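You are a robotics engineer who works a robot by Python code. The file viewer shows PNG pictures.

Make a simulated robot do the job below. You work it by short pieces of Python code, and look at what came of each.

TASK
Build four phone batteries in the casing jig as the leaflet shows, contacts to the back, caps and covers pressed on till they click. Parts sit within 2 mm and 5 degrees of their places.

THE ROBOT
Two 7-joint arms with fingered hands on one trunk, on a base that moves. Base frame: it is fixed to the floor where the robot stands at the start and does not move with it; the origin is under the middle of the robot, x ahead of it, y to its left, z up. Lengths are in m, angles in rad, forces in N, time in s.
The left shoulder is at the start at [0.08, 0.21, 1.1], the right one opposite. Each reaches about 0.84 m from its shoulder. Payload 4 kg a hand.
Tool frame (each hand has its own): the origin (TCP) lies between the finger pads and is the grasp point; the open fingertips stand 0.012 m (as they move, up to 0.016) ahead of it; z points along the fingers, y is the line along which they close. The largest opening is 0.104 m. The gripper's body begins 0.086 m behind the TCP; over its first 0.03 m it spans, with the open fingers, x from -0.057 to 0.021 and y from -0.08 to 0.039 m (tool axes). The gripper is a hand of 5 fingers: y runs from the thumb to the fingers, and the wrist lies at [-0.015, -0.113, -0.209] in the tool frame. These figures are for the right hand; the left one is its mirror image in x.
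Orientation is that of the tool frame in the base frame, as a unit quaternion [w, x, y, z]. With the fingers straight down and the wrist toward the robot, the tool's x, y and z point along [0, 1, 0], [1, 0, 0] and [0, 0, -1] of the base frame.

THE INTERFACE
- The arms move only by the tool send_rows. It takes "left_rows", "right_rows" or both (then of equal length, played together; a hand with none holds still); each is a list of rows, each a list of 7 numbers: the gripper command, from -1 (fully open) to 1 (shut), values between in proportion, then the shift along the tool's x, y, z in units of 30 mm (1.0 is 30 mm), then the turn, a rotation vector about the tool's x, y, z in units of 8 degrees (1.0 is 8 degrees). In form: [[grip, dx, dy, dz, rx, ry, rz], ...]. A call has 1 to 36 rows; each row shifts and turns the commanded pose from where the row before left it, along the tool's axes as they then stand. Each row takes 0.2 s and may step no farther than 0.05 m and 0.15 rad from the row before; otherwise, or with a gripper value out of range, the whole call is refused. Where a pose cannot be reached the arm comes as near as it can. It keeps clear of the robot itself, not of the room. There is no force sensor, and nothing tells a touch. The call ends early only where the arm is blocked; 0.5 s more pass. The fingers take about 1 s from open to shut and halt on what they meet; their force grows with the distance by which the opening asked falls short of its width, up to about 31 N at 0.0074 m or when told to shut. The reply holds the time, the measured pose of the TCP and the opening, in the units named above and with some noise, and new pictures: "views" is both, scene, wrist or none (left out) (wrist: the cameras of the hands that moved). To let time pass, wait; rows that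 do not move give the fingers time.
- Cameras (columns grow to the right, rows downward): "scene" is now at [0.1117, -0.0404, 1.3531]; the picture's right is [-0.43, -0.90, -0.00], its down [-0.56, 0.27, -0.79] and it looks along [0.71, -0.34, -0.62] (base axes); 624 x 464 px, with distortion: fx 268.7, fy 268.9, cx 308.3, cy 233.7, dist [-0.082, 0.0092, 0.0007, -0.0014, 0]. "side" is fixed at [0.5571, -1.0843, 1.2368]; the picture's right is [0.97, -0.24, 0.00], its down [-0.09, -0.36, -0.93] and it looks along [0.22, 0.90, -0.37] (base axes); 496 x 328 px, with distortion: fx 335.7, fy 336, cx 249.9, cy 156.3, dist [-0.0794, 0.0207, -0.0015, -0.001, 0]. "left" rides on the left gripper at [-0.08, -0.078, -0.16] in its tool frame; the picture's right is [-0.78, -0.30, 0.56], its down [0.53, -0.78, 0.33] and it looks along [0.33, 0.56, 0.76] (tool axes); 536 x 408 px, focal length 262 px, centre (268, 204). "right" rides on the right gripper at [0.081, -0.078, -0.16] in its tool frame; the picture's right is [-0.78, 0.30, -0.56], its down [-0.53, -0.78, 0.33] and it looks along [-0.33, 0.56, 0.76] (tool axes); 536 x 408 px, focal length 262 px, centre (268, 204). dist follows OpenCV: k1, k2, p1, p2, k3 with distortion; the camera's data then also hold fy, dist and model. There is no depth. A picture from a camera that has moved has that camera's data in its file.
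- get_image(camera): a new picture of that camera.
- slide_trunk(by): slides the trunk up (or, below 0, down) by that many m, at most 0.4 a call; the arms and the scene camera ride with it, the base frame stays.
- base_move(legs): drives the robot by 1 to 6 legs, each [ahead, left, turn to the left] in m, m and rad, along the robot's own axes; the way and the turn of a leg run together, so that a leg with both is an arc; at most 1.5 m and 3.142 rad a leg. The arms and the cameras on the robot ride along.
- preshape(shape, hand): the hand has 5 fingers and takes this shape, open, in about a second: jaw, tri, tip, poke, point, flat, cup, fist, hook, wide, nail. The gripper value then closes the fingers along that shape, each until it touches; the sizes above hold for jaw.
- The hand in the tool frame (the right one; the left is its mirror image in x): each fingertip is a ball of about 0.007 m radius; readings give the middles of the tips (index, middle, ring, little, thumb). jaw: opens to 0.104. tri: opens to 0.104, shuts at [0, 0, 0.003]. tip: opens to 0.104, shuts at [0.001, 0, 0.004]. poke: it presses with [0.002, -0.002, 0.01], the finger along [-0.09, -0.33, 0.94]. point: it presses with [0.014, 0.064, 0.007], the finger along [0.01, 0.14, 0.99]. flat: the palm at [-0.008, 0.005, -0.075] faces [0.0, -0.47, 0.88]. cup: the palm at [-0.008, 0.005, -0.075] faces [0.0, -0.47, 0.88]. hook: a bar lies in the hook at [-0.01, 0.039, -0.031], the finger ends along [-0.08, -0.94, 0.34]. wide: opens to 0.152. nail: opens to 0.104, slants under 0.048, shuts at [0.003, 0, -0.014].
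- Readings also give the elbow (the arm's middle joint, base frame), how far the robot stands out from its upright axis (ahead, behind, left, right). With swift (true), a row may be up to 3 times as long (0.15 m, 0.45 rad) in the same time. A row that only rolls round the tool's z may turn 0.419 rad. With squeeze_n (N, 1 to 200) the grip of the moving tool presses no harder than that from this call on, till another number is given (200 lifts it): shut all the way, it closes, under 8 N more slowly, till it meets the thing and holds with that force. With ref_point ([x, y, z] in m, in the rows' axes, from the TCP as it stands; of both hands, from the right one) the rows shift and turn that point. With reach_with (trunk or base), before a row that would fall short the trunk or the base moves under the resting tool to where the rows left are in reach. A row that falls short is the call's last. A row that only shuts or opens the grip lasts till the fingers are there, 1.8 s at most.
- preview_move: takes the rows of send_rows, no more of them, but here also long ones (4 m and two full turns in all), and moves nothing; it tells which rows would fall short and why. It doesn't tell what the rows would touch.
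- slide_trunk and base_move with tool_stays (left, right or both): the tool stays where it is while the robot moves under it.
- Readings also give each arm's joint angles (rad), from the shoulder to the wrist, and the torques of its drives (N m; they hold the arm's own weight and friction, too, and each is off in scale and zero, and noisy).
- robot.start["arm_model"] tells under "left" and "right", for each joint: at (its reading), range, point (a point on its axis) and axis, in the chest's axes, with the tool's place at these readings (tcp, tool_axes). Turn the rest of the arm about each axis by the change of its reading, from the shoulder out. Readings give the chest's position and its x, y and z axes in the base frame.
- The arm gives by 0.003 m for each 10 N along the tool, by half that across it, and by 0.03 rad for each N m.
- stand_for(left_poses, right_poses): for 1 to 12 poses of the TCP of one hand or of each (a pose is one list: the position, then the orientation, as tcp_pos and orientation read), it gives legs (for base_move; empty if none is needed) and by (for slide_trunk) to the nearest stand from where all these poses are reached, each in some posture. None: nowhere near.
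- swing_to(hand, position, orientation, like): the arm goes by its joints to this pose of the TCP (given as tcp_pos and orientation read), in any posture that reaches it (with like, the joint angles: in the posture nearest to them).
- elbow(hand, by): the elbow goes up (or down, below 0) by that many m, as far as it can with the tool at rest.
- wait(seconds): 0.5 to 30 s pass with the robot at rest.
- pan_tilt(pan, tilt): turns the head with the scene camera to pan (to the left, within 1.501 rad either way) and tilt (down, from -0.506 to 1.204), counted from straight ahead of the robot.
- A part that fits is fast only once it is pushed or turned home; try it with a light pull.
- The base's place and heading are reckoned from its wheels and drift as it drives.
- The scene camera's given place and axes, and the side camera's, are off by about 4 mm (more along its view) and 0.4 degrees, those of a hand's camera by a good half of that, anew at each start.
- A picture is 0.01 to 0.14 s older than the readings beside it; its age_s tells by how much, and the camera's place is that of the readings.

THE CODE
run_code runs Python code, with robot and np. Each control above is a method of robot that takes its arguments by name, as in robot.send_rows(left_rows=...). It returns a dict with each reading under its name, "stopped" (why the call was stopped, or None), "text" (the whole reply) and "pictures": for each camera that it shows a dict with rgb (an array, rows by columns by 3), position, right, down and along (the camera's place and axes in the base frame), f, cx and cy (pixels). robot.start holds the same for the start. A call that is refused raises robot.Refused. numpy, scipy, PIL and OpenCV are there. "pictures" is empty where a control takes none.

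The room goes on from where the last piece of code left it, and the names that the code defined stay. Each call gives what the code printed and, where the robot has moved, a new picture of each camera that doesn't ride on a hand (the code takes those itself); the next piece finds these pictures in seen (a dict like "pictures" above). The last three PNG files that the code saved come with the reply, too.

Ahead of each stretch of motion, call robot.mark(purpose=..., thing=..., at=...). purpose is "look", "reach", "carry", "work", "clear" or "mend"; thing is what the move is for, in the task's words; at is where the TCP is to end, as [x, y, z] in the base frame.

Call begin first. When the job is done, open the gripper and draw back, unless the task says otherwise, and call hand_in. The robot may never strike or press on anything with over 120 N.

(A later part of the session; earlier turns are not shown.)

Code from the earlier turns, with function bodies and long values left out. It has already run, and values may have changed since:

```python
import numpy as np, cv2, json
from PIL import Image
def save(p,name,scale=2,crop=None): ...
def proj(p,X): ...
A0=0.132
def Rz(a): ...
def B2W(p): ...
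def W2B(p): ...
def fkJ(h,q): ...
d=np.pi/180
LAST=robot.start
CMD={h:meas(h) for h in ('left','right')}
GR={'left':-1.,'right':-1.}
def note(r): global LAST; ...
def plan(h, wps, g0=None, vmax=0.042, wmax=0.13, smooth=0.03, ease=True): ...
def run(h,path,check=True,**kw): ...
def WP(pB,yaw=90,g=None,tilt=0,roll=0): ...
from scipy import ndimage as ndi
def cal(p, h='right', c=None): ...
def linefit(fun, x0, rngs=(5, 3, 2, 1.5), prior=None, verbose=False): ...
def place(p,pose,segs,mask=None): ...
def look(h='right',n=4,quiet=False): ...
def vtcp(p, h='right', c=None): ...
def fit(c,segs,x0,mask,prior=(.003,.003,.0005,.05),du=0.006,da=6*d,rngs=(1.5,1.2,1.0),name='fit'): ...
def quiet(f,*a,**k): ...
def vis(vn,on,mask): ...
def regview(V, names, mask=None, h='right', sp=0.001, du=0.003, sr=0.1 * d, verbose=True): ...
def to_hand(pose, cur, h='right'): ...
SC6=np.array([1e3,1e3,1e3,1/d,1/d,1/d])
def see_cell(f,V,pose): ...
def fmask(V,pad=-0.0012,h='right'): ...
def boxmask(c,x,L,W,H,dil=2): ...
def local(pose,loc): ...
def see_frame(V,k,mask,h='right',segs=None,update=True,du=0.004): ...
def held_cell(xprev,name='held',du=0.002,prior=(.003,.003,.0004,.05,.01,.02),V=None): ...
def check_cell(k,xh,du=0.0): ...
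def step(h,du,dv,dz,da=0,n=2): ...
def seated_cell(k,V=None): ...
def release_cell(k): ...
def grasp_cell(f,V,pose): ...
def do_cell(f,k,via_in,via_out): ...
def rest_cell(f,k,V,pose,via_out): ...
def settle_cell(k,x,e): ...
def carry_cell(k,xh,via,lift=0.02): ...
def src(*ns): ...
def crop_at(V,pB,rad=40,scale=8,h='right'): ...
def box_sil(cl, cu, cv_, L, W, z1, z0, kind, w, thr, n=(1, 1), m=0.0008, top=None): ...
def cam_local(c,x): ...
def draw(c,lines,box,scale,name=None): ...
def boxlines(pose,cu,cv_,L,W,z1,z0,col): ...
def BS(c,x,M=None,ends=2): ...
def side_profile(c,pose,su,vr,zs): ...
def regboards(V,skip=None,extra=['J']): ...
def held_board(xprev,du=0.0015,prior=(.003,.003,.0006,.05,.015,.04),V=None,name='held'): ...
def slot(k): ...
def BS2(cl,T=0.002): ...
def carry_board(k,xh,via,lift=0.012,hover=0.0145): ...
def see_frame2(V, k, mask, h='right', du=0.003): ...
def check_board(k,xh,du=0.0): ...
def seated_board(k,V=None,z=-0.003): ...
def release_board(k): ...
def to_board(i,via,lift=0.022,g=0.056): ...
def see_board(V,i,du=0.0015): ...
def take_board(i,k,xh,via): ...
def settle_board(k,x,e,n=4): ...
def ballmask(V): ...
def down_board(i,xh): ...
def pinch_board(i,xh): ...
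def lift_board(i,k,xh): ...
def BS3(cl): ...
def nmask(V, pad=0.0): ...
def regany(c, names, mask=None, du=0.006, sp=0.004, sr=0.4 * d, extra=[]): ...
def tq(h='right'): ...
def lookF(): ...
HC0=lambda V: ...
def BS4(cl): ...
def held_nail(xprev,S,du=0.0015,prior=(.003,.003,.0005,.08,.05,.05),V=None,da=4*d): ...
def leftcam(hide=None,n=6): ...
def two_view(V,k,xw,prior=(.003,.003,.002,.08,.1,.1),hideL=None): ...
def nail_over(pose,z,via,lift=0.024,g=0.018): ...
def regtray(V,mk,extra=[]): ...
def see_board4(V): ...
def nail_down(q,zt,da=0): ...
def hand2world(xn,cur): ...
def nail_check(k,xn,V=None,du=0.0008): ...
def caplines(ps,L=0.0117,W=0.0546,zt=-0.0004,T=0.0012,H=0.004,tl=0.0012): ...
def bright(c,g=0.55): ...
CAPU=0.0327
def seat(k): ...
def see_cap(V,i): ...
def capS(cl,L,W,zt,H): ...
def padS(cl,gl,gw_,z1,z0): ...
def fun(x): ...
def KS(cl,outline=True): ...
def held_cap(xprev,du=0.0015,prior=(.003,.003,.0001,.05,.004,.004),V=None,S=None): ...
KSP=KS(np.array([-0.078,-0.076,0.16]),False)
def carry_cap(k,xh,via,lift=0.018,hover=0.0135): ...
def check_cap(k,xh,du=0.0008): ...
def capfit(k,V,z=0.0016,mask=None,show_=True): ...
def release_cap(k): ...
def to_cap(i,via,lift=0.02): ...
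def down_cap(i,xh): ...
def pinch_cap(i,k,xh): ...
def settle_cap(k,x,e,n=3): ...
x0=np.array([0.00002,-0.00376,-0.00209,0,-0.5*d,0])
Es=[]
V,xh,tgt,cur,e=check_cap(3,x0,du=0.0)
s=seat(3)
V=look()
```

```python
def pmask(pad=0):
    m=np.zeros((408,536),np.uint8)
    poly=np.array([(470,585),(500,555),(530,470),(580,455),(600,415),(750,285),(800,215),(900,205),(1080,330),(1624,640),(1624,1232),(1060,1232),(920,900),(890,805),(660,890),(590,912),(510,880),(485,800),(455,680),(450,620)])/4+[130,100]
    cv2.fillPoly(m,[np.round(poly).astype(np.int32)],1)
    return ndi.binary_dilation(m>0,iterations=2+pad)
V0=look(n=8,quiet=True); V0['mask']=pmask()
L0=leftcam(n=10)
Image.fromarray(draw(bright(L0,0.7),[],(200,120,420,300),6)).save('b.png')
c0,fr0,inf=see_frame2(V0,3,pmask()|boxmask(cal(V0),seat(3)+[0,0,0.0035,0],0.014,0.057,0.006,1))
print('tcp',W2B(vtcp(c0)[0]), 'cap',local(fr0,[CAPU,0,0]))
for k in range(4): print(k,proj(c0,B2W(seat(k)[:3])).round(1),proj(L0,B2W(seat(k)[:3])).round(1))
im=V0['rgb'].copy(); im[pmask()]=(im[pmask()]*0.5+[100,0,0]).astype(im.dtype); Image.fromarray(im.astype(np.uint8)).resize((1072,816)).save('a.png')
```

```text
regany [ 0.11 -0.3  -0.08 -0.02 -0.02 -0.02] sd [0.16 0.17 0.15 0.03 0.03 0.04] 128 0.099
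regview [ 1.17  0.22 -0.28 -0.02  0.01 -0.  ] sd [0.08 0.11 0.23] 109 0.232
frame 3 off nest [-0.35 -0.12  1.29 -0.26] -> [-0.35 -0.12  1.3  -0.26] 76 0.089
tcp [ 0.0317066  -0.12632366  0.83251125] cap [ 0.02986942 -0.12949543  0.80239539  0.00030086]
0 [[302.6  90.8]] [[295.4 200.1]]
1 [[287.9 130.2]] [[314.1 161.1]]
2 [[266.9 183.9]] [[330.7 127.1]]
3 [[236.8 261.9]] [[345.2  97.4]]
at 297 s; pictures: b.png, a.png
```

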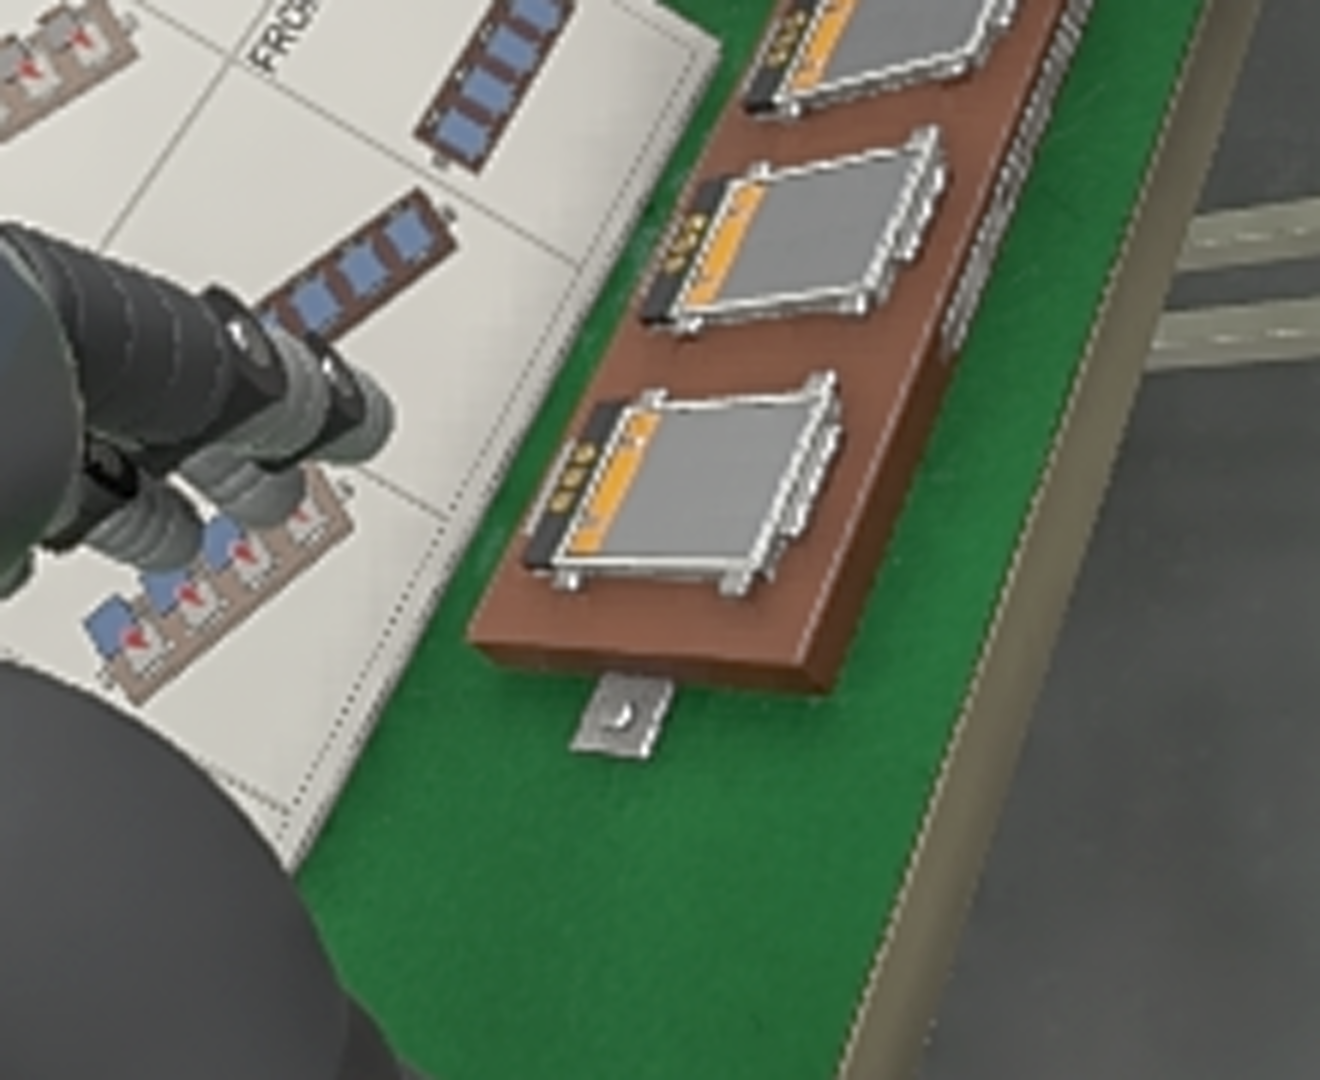

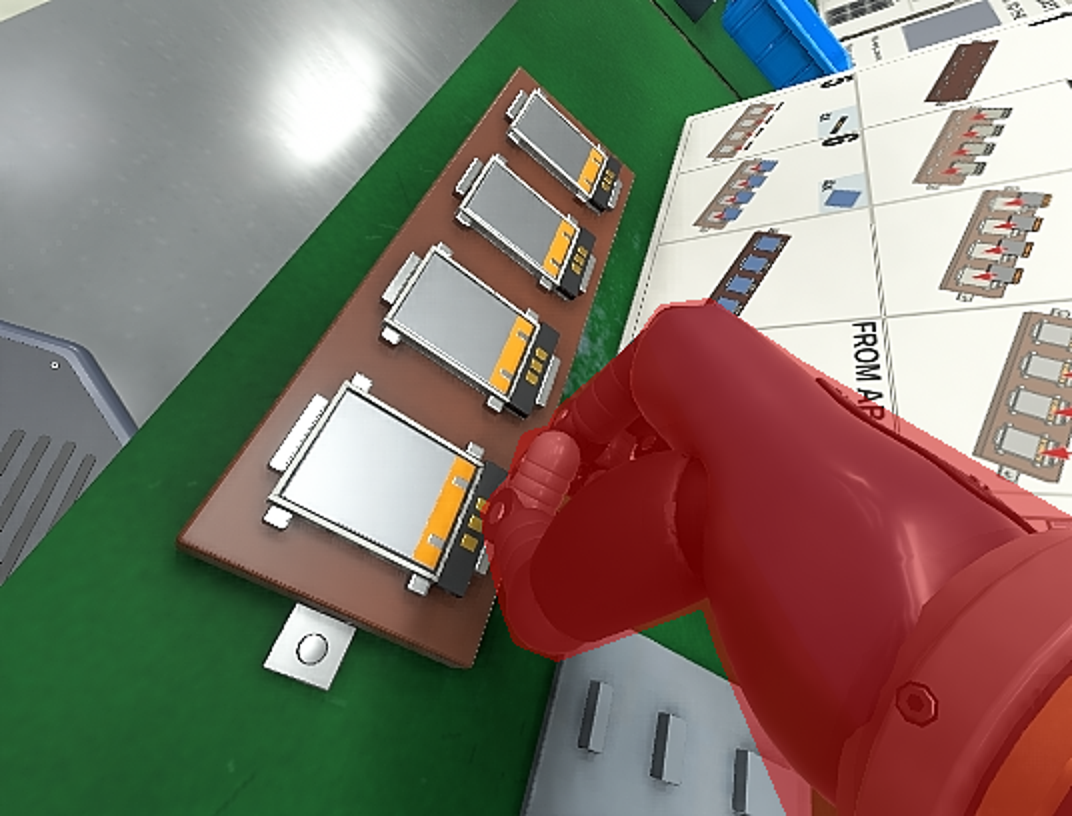

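```python
step('right',0.0,-0.0055,-0.0135,0,2); tq()
V=look(n=4,quiet=True); mk=pmask()|boxmask(cal(V),seat(3)+[0,0,0.0035,0],0.014,0.057,0.006,1)
c,fr,inf=see_frame2(V,3,mk); pT,RT=vtcp(c); tip=W2B(pT+RT@V['tips'][0]); print('ball - cap centre',((tip-local(fr,[CAPU,0,0])[:3])*1e3).round(2))
L1=leftcam(n=6); u=proj(L1,B2W(seat(3)[:3]))[0].astype(int); box=(u[0]-30,u[1]-34,u[0]+30,u[1]+26)
Image.fromarray(np.hstack([draw(bright(L1,0.65),[],box,12),draw(bright(L0,0.65),[],box,12)])).save('b.png')
Image.fromarray(draw(bright(V,0.7),[],(150,150,340,330),5)).save('a.png'); print(proj(L1,B2W(tip))-box[:2])
```

```text
right t 297.8 B [ 0.0308 -0.1313  0.8193] ypr [89.88  0.19 -0.59] w 0.0002 err mm [ 1.6  0.4 -0.6] rot [ 0.29  0.19 -0.12] q [0.7, 1.3, -2.058, 1.838, 1.18, -0.541, -0.038] chest z 1.2016
torques [-0.39, 9.81, 4.17, 2.85, -0.18, 0.87, 0.01] tips [[2.8, -1.6, 2.2], [5.5, -4.0, -40.6]]
regview [-0.07  0.65 -0.47 -0.06 -0.07  0.01] sd [0.08 0.14 0.27] 110 0.253
frame 3 off nest [-0.35 -0.14  1.28 -0.25] -> [-0.35 -0.15  1.29 -0.25] 78 0.09
ball - cap centre [-1.18 -3.76 14.64]
regany [ 0.11 -0.3  -0.08 -0.02 -0.02 -0.02] sd [0.16 0.17 0.15 0.03 0.03 0.04] 128 0.099
[[27.83449901 27.00009862]]
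at 298 s; pictures: scene, side, b.png, a.png
```

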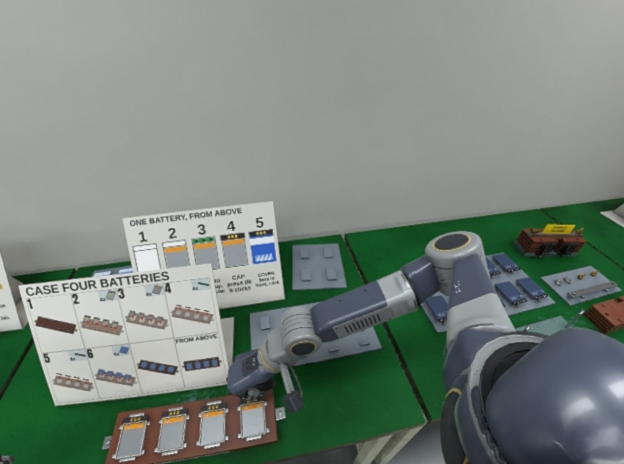

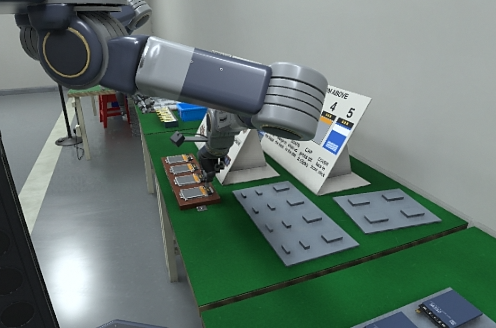

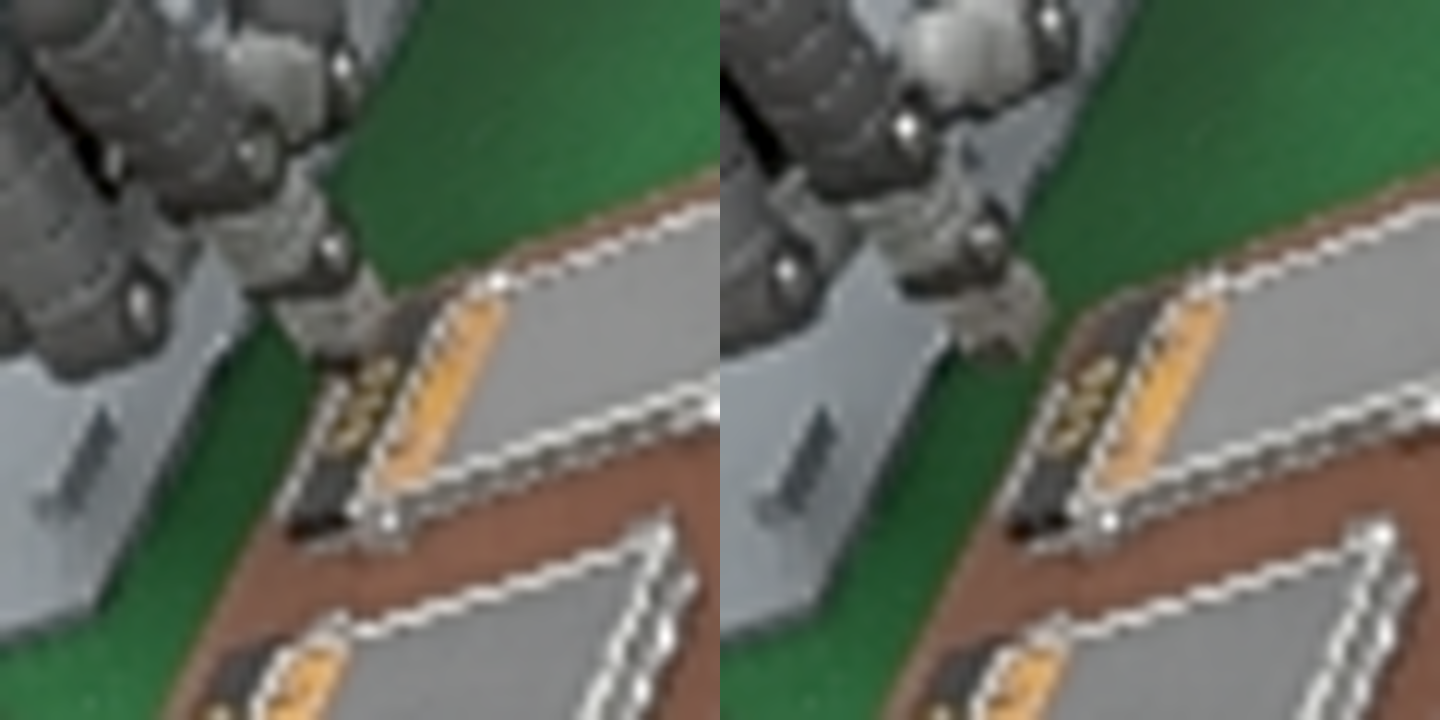

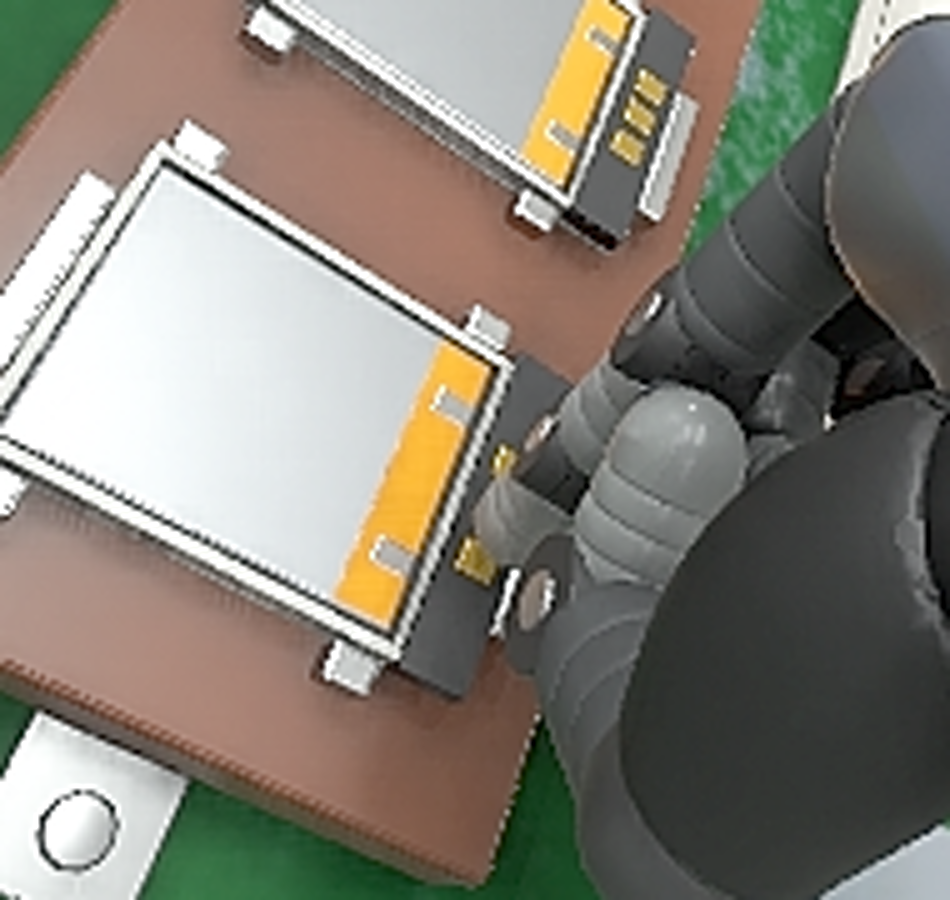

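```python
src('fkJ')
def pmask(pad=0):
    m=np.zeros((408,536),np.uint8)
    p1=np.array([(470,510),(520,450),(565,385),(615,330),(665,275),(830,90),(900,15),(950,15),(950,900),(610,900),(570,790),(540,715),(505,650),(505,575),(478,545)])/5+[150,150]
    p2=np.array([(750,285),(800,215),(900,205),(1080,330),(1624,640),(1624,1232),(1060,1232),(920,900),(890,805),(660,890),(590,912),(560,800)])/4+[130,100]
    for p in (p1,p2): cv2.fillPoly(m,[np.round(p).astype(np.int32)],1)
    return ndi.binary_dilation(m>0,iterations=1+pad)
KSE=[s for s in KSP[:4]]
def press_state(k,name=None):
    V=look(n=6,quiet=True); mk=pmask(1)
    c,fr,inf=see_frame2(V,k,mk|boxmask(cal(V),seat(k)+[0,0,0.0035,0],0.014,0.057,0.006,1),du=0.004); pT,RT=vtcp(c); t=local(fr,[CAPU,0,0]); tip=W2B(pT+RT@V['tips'][0])
    x,i=fit(c,KSP,t+[0,0,0.0016,0],pmask(0),prior=(.002,.002,.00002,.003),du=0.001,da=0,name='cap',rngs=(1,0.9))
    print('ball - seat',((tip-t[:3])*1e3).round(2),'| tcp over rim',round((W2B(pT)[2]-t[2])*1e3,2),'cmd',round((CMD['right'][0][2]-t[2])*1e3,2),'| cap at nominal height',((x-t)*SC6[:4]).round(2))
    if name:
        u=proj(c,B2W(t[:3]))[0].astype(int); box=(u[0]-42,u[1]-52,u[0]+42,u[1]+52)
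        Ls=boxlines(t+[0,0,0.0016,0],0,0,0.012,0.0548,-0.0006,-0.0006,(255,0,0))+sum([boxlines(t+[0,0,0.0016,0],0,p,0.0059,0.005,0,0,(0,255,255)) for p in (-0.008,0,0.008)],[])
        Image.fromarray(np.hstack([draw(bright(c,0.65),Ls,box,9),draw(bright(c,0.65),[],box,9)])).save(name)
    return V,c,t,tip,x
P0=press_state(3,'a.png')
robot.mark(purpose='work',thing='press cap 4 till it clicks',at=B2W(seat(3)[:3]+[0.002,0.002,0.011]).tolist())
p,R=CMD['right']; D=Rz(A0)@[0.0008,0.0032,0]
run('right',[(p+D+[0,0,z],R,-1) for z in (-0.002,-0.005,-0.008)],check=False); tq()
P1=press_state(3,'b.png')
```

```text
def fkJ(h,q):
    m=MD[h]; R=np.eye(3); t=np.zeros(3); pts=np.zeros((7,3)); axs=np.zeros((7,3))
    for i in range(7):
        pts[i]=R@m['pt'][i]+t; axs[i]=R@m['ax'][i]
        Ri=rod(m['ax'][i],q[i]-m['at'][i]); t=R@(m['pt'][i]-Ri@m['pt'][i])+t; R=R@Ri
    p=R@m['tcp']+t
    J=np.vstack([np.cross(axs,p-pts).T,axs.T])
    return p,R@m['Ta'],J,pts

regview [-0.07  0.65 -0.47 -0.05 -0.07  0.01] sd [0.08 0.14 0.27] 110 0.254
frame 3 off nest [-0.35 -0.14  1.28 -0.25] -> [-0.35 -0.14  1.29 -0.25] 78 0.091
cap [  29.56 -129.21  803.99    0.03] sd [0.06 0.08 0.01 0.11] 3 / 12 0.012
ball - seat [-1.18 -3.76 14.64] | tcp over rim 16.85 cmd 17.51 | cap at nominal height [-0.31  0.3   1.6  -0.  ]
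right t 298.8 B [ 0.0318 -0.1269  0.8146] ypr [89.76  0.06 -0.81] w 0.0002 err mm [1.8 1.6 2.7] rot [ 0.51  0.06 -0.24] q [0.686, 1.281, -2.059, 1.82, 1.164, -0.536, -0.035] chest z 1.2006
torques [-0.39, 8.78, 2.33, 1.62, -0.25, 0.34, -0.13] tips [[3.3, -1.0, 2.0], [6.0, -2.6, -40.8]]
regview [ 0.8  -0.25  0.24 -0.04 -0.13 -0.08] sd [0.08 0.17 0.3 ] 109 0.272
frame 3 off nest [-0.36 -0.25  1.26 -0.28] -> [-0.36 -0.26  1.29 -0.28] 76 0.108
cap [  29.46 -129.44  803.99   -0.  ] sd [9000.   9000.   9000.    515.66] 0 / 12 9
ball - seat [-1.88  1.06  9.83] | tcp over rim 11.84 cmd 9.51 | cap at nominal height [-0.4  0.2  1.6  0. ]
at 299 s; pictures: scene, side, a.png, b.png
```

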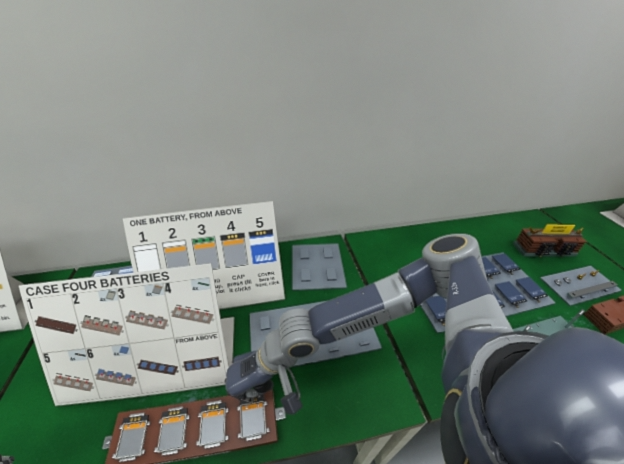

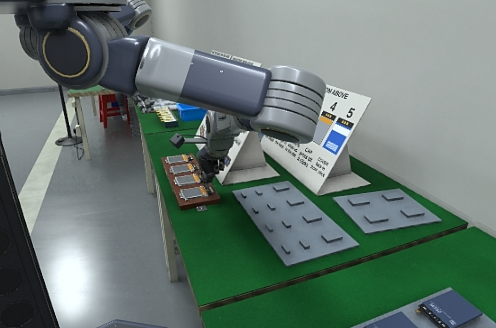

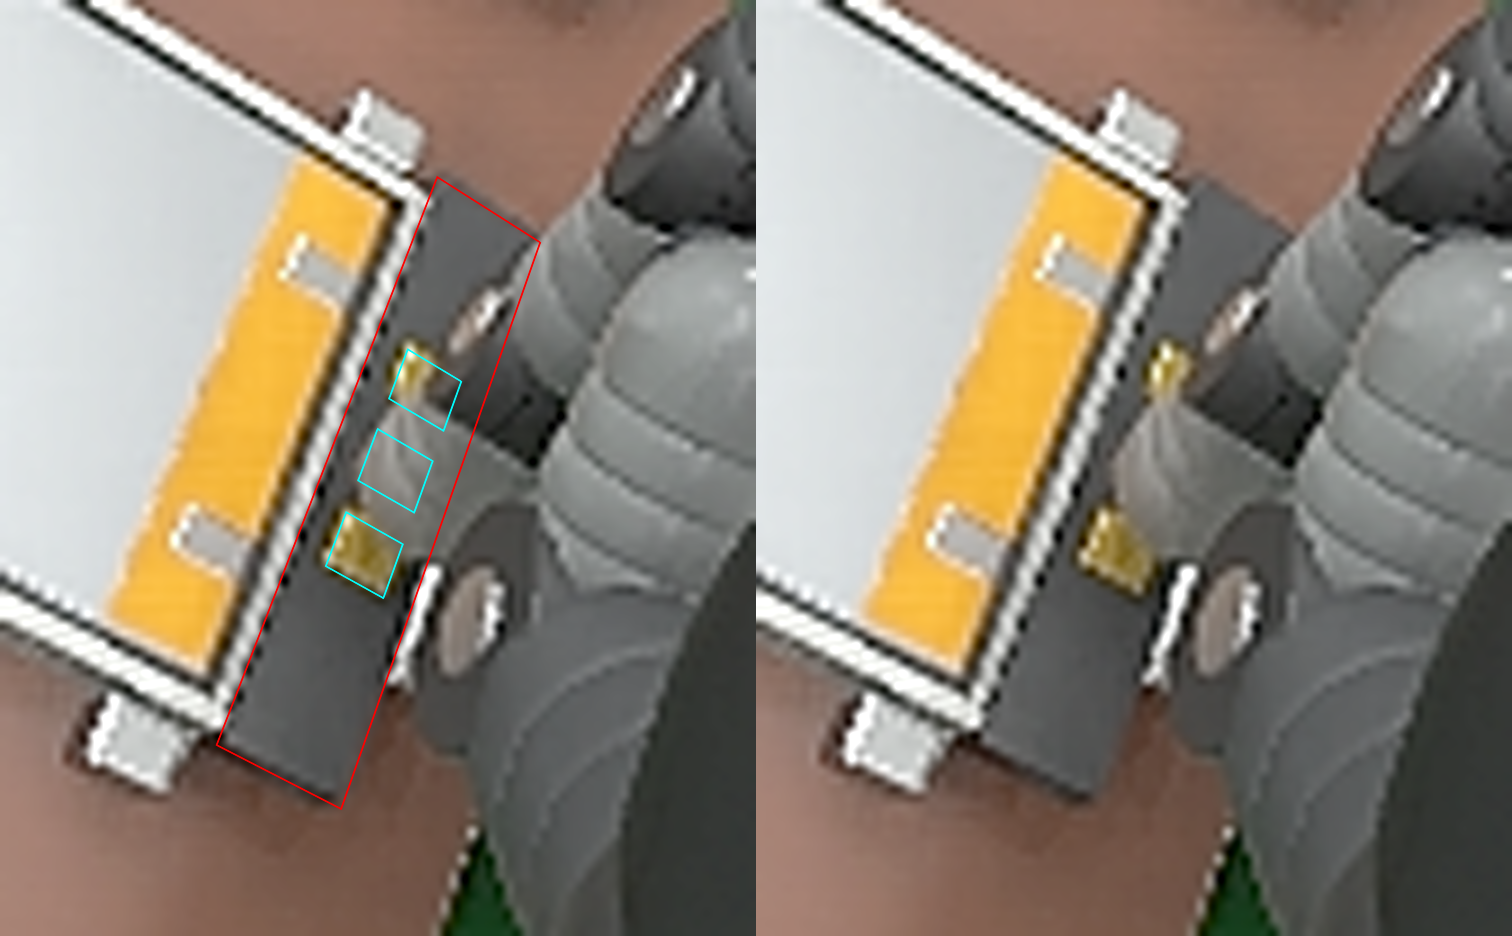

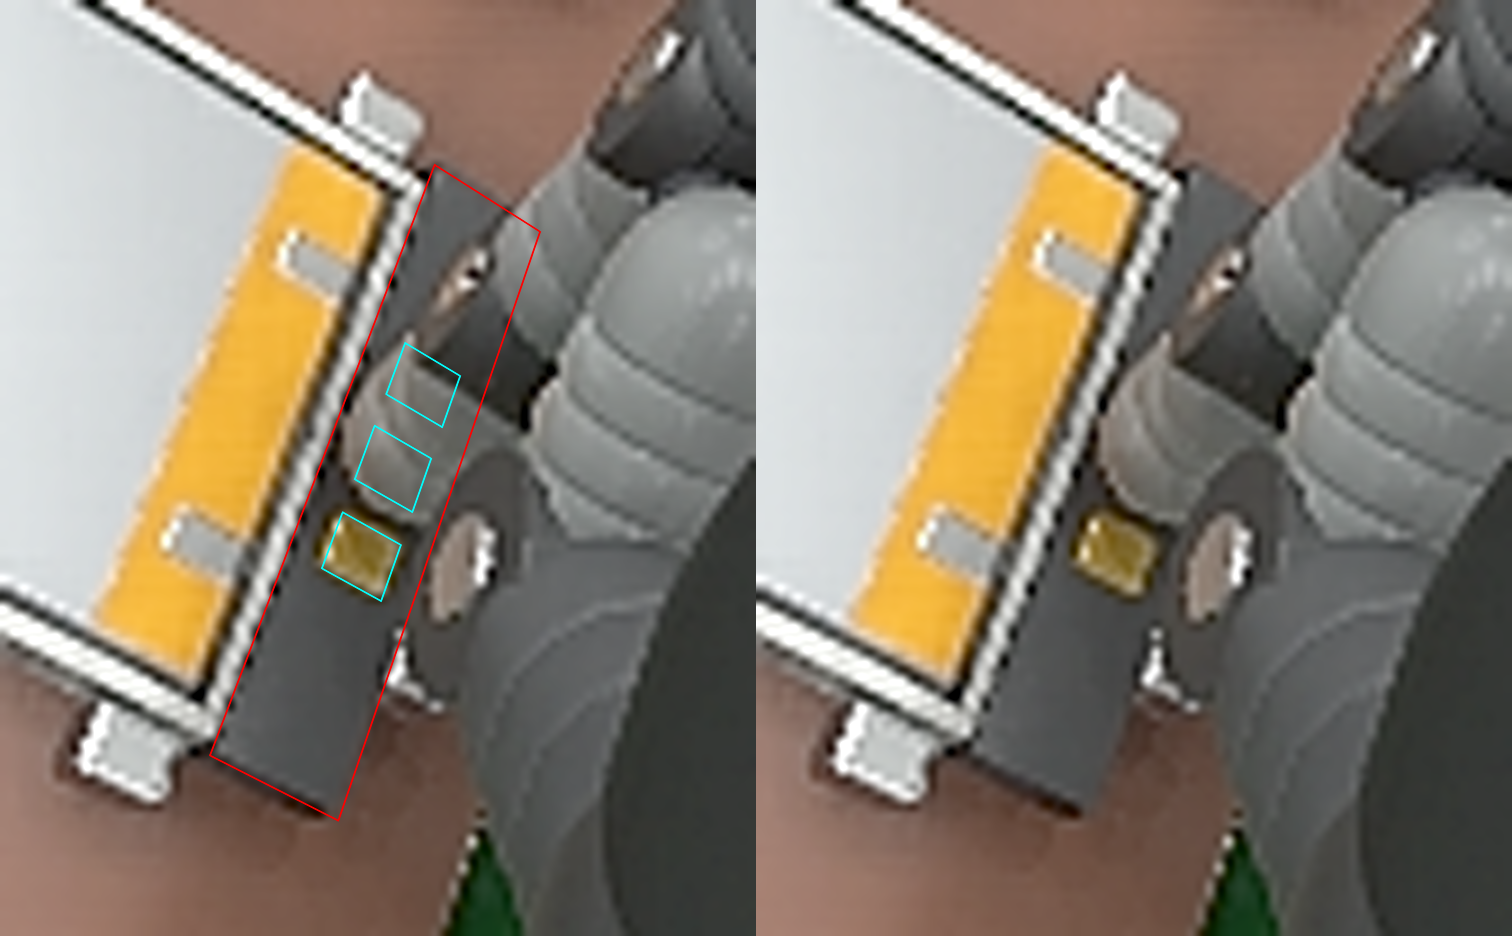

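```python
KS1=[KSP[0],KSP[1],KSP[3]]
def padpos(c,t):
    x,i=linefit(lambda x:place(c,x,KSP[:4],None),t+[-0.0003,0.0003,0.0016,0],rngs=(1.5,1.0,0.9),prior=np.array([.003,.003,.00002,.0005]))
    print('near pad at nominal height',((x-t)*SC6[:4]).round(2),i['n'],i['rms']); return x-t
padpos(P0[1],P0[2]); padpos(P1[1],P1[2])
p,R=CMD['right']; run('right',[(p+[0,0,z],R,-1) for z in (-0.002,-0.004)],check=False); tq()
P2=press_state(3,'b.png'); padpos(P2[1],P2[2])
```

```text
near pad at nominal height [-0.15  0.27  1.6   0.  ] 4 0.191
near pad at nominal height [-0.29  0.28  1.6   0.  ] 4 0.251
right t 299.5 B [ 0.0323 -0.1267  0.813 ] ypr [89.88  0.04 -1.15] w 0.0002 err mm [2.2 1.9 5.1] rot [ 0.85  0.04 -0.12] q [0.686, 1.278, -2.061, 1.813, 1.166, -0.529, -0.042] chest z 1.2007
torques [-0.73, 8.26, 0.2, 0.86, -0.15, -0.41, -0.2] tips [[2.7, -2.2, 1.7], [5.8, -4.4, -41.1]]
regview [ 0.37  0.68 -0.19 -0.01 -0.03 -0.09] sd [0.07 0.12 0.22] 109 0.239
frame 3 off nest [-0.36 -0.37  1.27 -0.35] -> [-0.37 -0.38  1.29 -0.35] 76 0.118
cap [  29.45 -130.2   803.99   -0.07] sd [9000.   9000.   9000.    515.66] 0 / 12 9
ball - seat [-1.12  0.94  9.02] | tcp over rim 10.76 cmd 5.51 | cap at nominal height [-0.4 -0.4  1.6  0. ]
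near pad at nominal height [-0.26  0.04  1.6   0.  ] 4 0.179
at 299 s; pictures: scene, side, b.png
```

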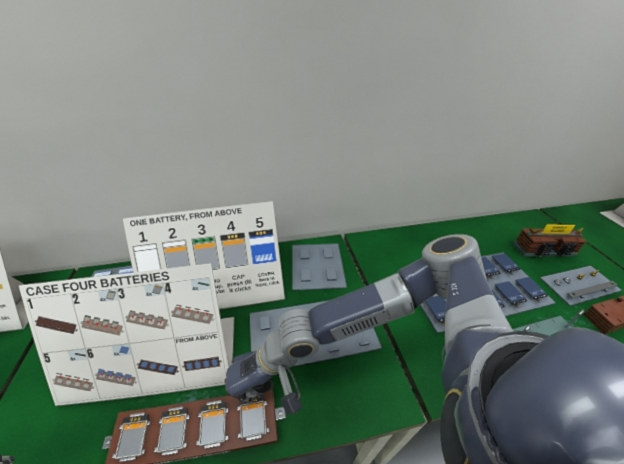

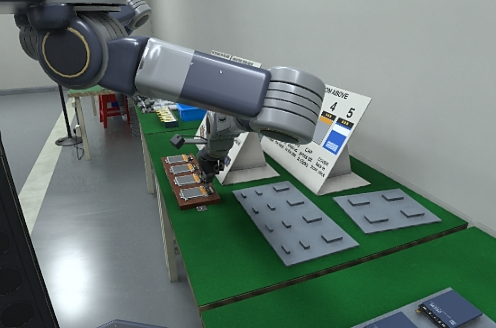

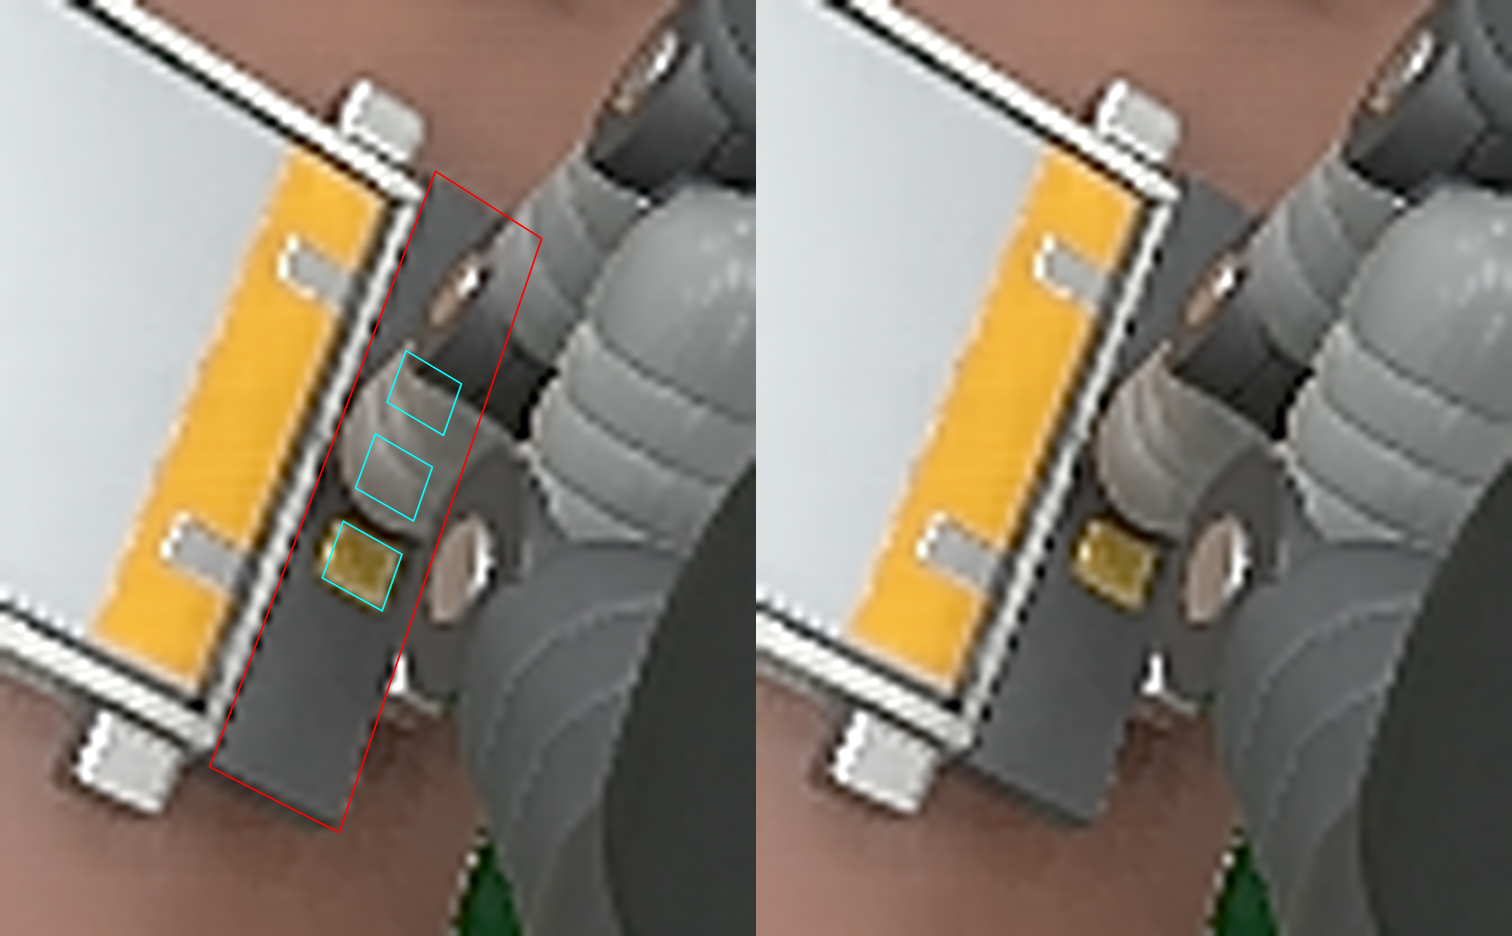

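```python
TAU0=np.array([-0.39,9.81,4.17,2.85,-0.18,0.87,0.01])
def force(h='right',tau0=None):
    tau=np.array(LAST[h+'_joint torques'])-(TAU0 if tau0 is None else tau0); p,R,J,pts=fkJ(h,np.array(LAST[h+'_joint angles']))
    C=np.array(LAST['chest axes']).T; w=np.array([1,1,1,1,3,3,3.])
    f=np.linalg.lstsq((J[:3].T)*w[:,None],tau*w,rcond=None)[0]; f=Rz(-A0)@C@f
    print('force on the thing (u,v,z)',f.round(1),'resid',(tau-J[:3].T@(C.T@Rz(A0)@f)).round(2)); return f
force()
p,R=CMD['right']; run('right',[(p+[0,0,z],R,-1) for z in (-0.002,-0.004)],check=False); tq(); force()
P3=press_state(3,'b.png'); padpos(P3[1],P3[2])
```

```text
force on the thing (u,v,z) [ -0.7   0.7 -12.3] resid [ 0.02  0.08 -0.02 -0.18  0.11  0.02 -0.13]
right t 300.3 B [ 0.0322 -0.1249  0.8121] ypr [89.88  0.14 -1.39] w 0.0002 err mm [2.1 3.6 8.2] rot [ 1.09  0.14 -0.12] q [0.686, 1.274, -2.061, 1.808, 1.175, -0.522, -0.051] chest z 1.202
torques [-0.71, 8.07, -2.2, -0.62, -0.36, -1.73, -0.28] tips [[2.7, -2.2, 1.7], [6.0, -2.3, -41.1]]
force on the thing (u,v,z) [ -0.6  -1.4 -19. ] resid [-0.47  0.18  0.26 -0.17  0.07 -0.07 -0.12]
regview [ 0.06  0.39 -0.69 -0.   -0.15 -0.07] sd [0.08 0.15 0.29] 111 0.267
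frame 3 off nest [-0.37 -0.4   1.26 -0.35] -> [-0.38 -0.41  1.28 -0.35] 80 0.115
cap [  28.91 -130.06  803.99   -0.07] sd [0.27 0.11 0.02 0.21] 4 / 12 0.187
ball - seat [-1.02  2.3   8.54] | tcp over rim 10.29 cmd 1.52 | cap at nominal height [-0.94 -0.22  1.6   0.  ]
near pad at nominal height [-0.93 -0.22  1.6  -0.  ] 4 0.194
at 300 s; pictures: scene, side, b.png
```

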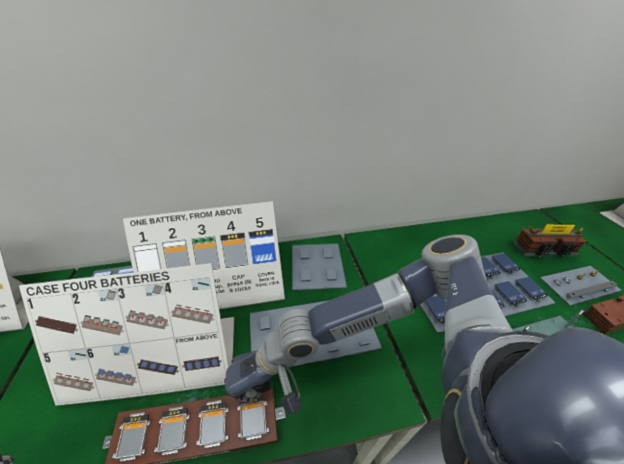

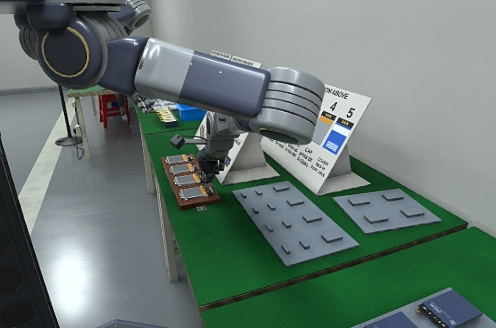

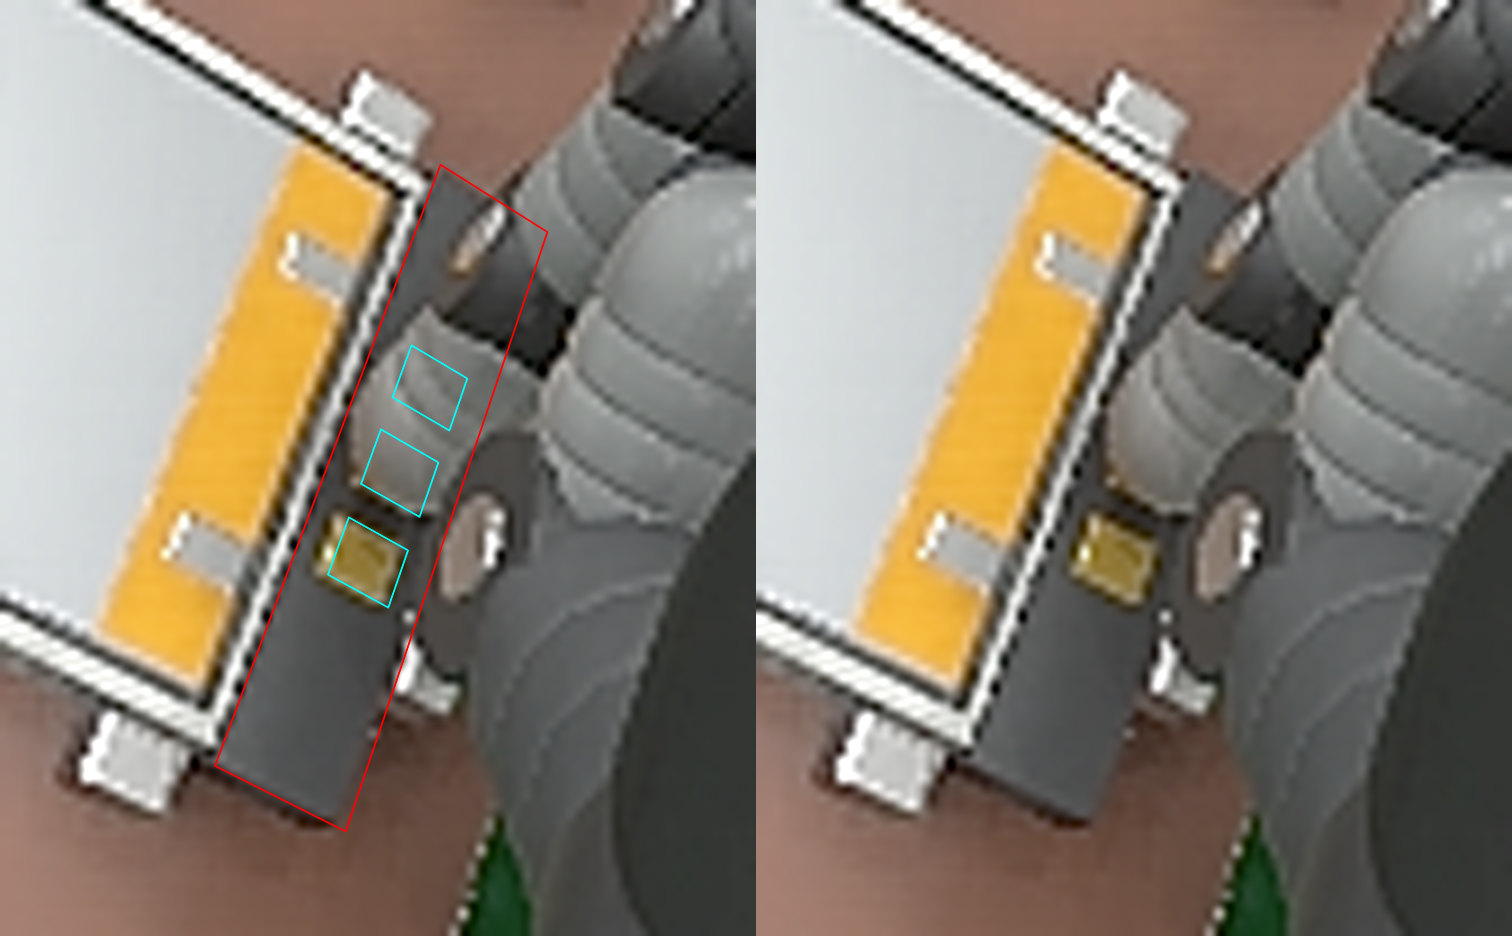

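```python
p,R=CMD['right']; run('right',[(p+Rz(A0)@[0,-0.0008,z],R,-1) for z in (-0.0035,)],check=False); tq(); force()
P4=press_state(3,'b.png'); padpos(P4[1],P4[2])
```

```text
right t 300.8 B [ 0.0314 -0.1252  0.8126] ypr [89.76  0.12 -1.62] w 0.0002 err mm [ 1.4  4.1 12.2] rot [ 1.32  0.12 -0.24] q [0.689, 1.274, -2.063, 1.808, 1.176, -0.517, -0.056] chest z 1.2006
torques [-0.46, 7.09, -4.84, -1.35, -0.38, -2.28, -0.37] tips [[2.7, -2.2, 1.7], [6.0, -2.3, -41.1]]
force on the thing (u,v,z) [ -1.2  -0.8 -25.6] resid [ 0.08  0.16 -0.25 -0.03  0.07  0.07 -0.17]
regview [ 0.31  0.47 -0.2  -0.03 -0.09 -0.04] sd [0.07 0.14 0.24] 110 0.231
frame 3 off nest [-0.43 -0.38  1.27 -0.32] -> [-0.44 -0.39  1.29 -0.32] 78 0.097
cap [  28.77 -129.99  803.99   -0.04] sd [0.08 0.06 0.01 0.11] 3 / 12 0.086
ball - seat [-1.13  1.55  8.81] | tcp over rim 10.56 cmd -1.99 | cap at nominal height [-1.02 -0.19  1.6  -0.  ]
near pad at nominal height [-0.83 -0.19  1.6  -0.  ] 4 0.224
at 301 s; pictures: scene, side, b.png
```

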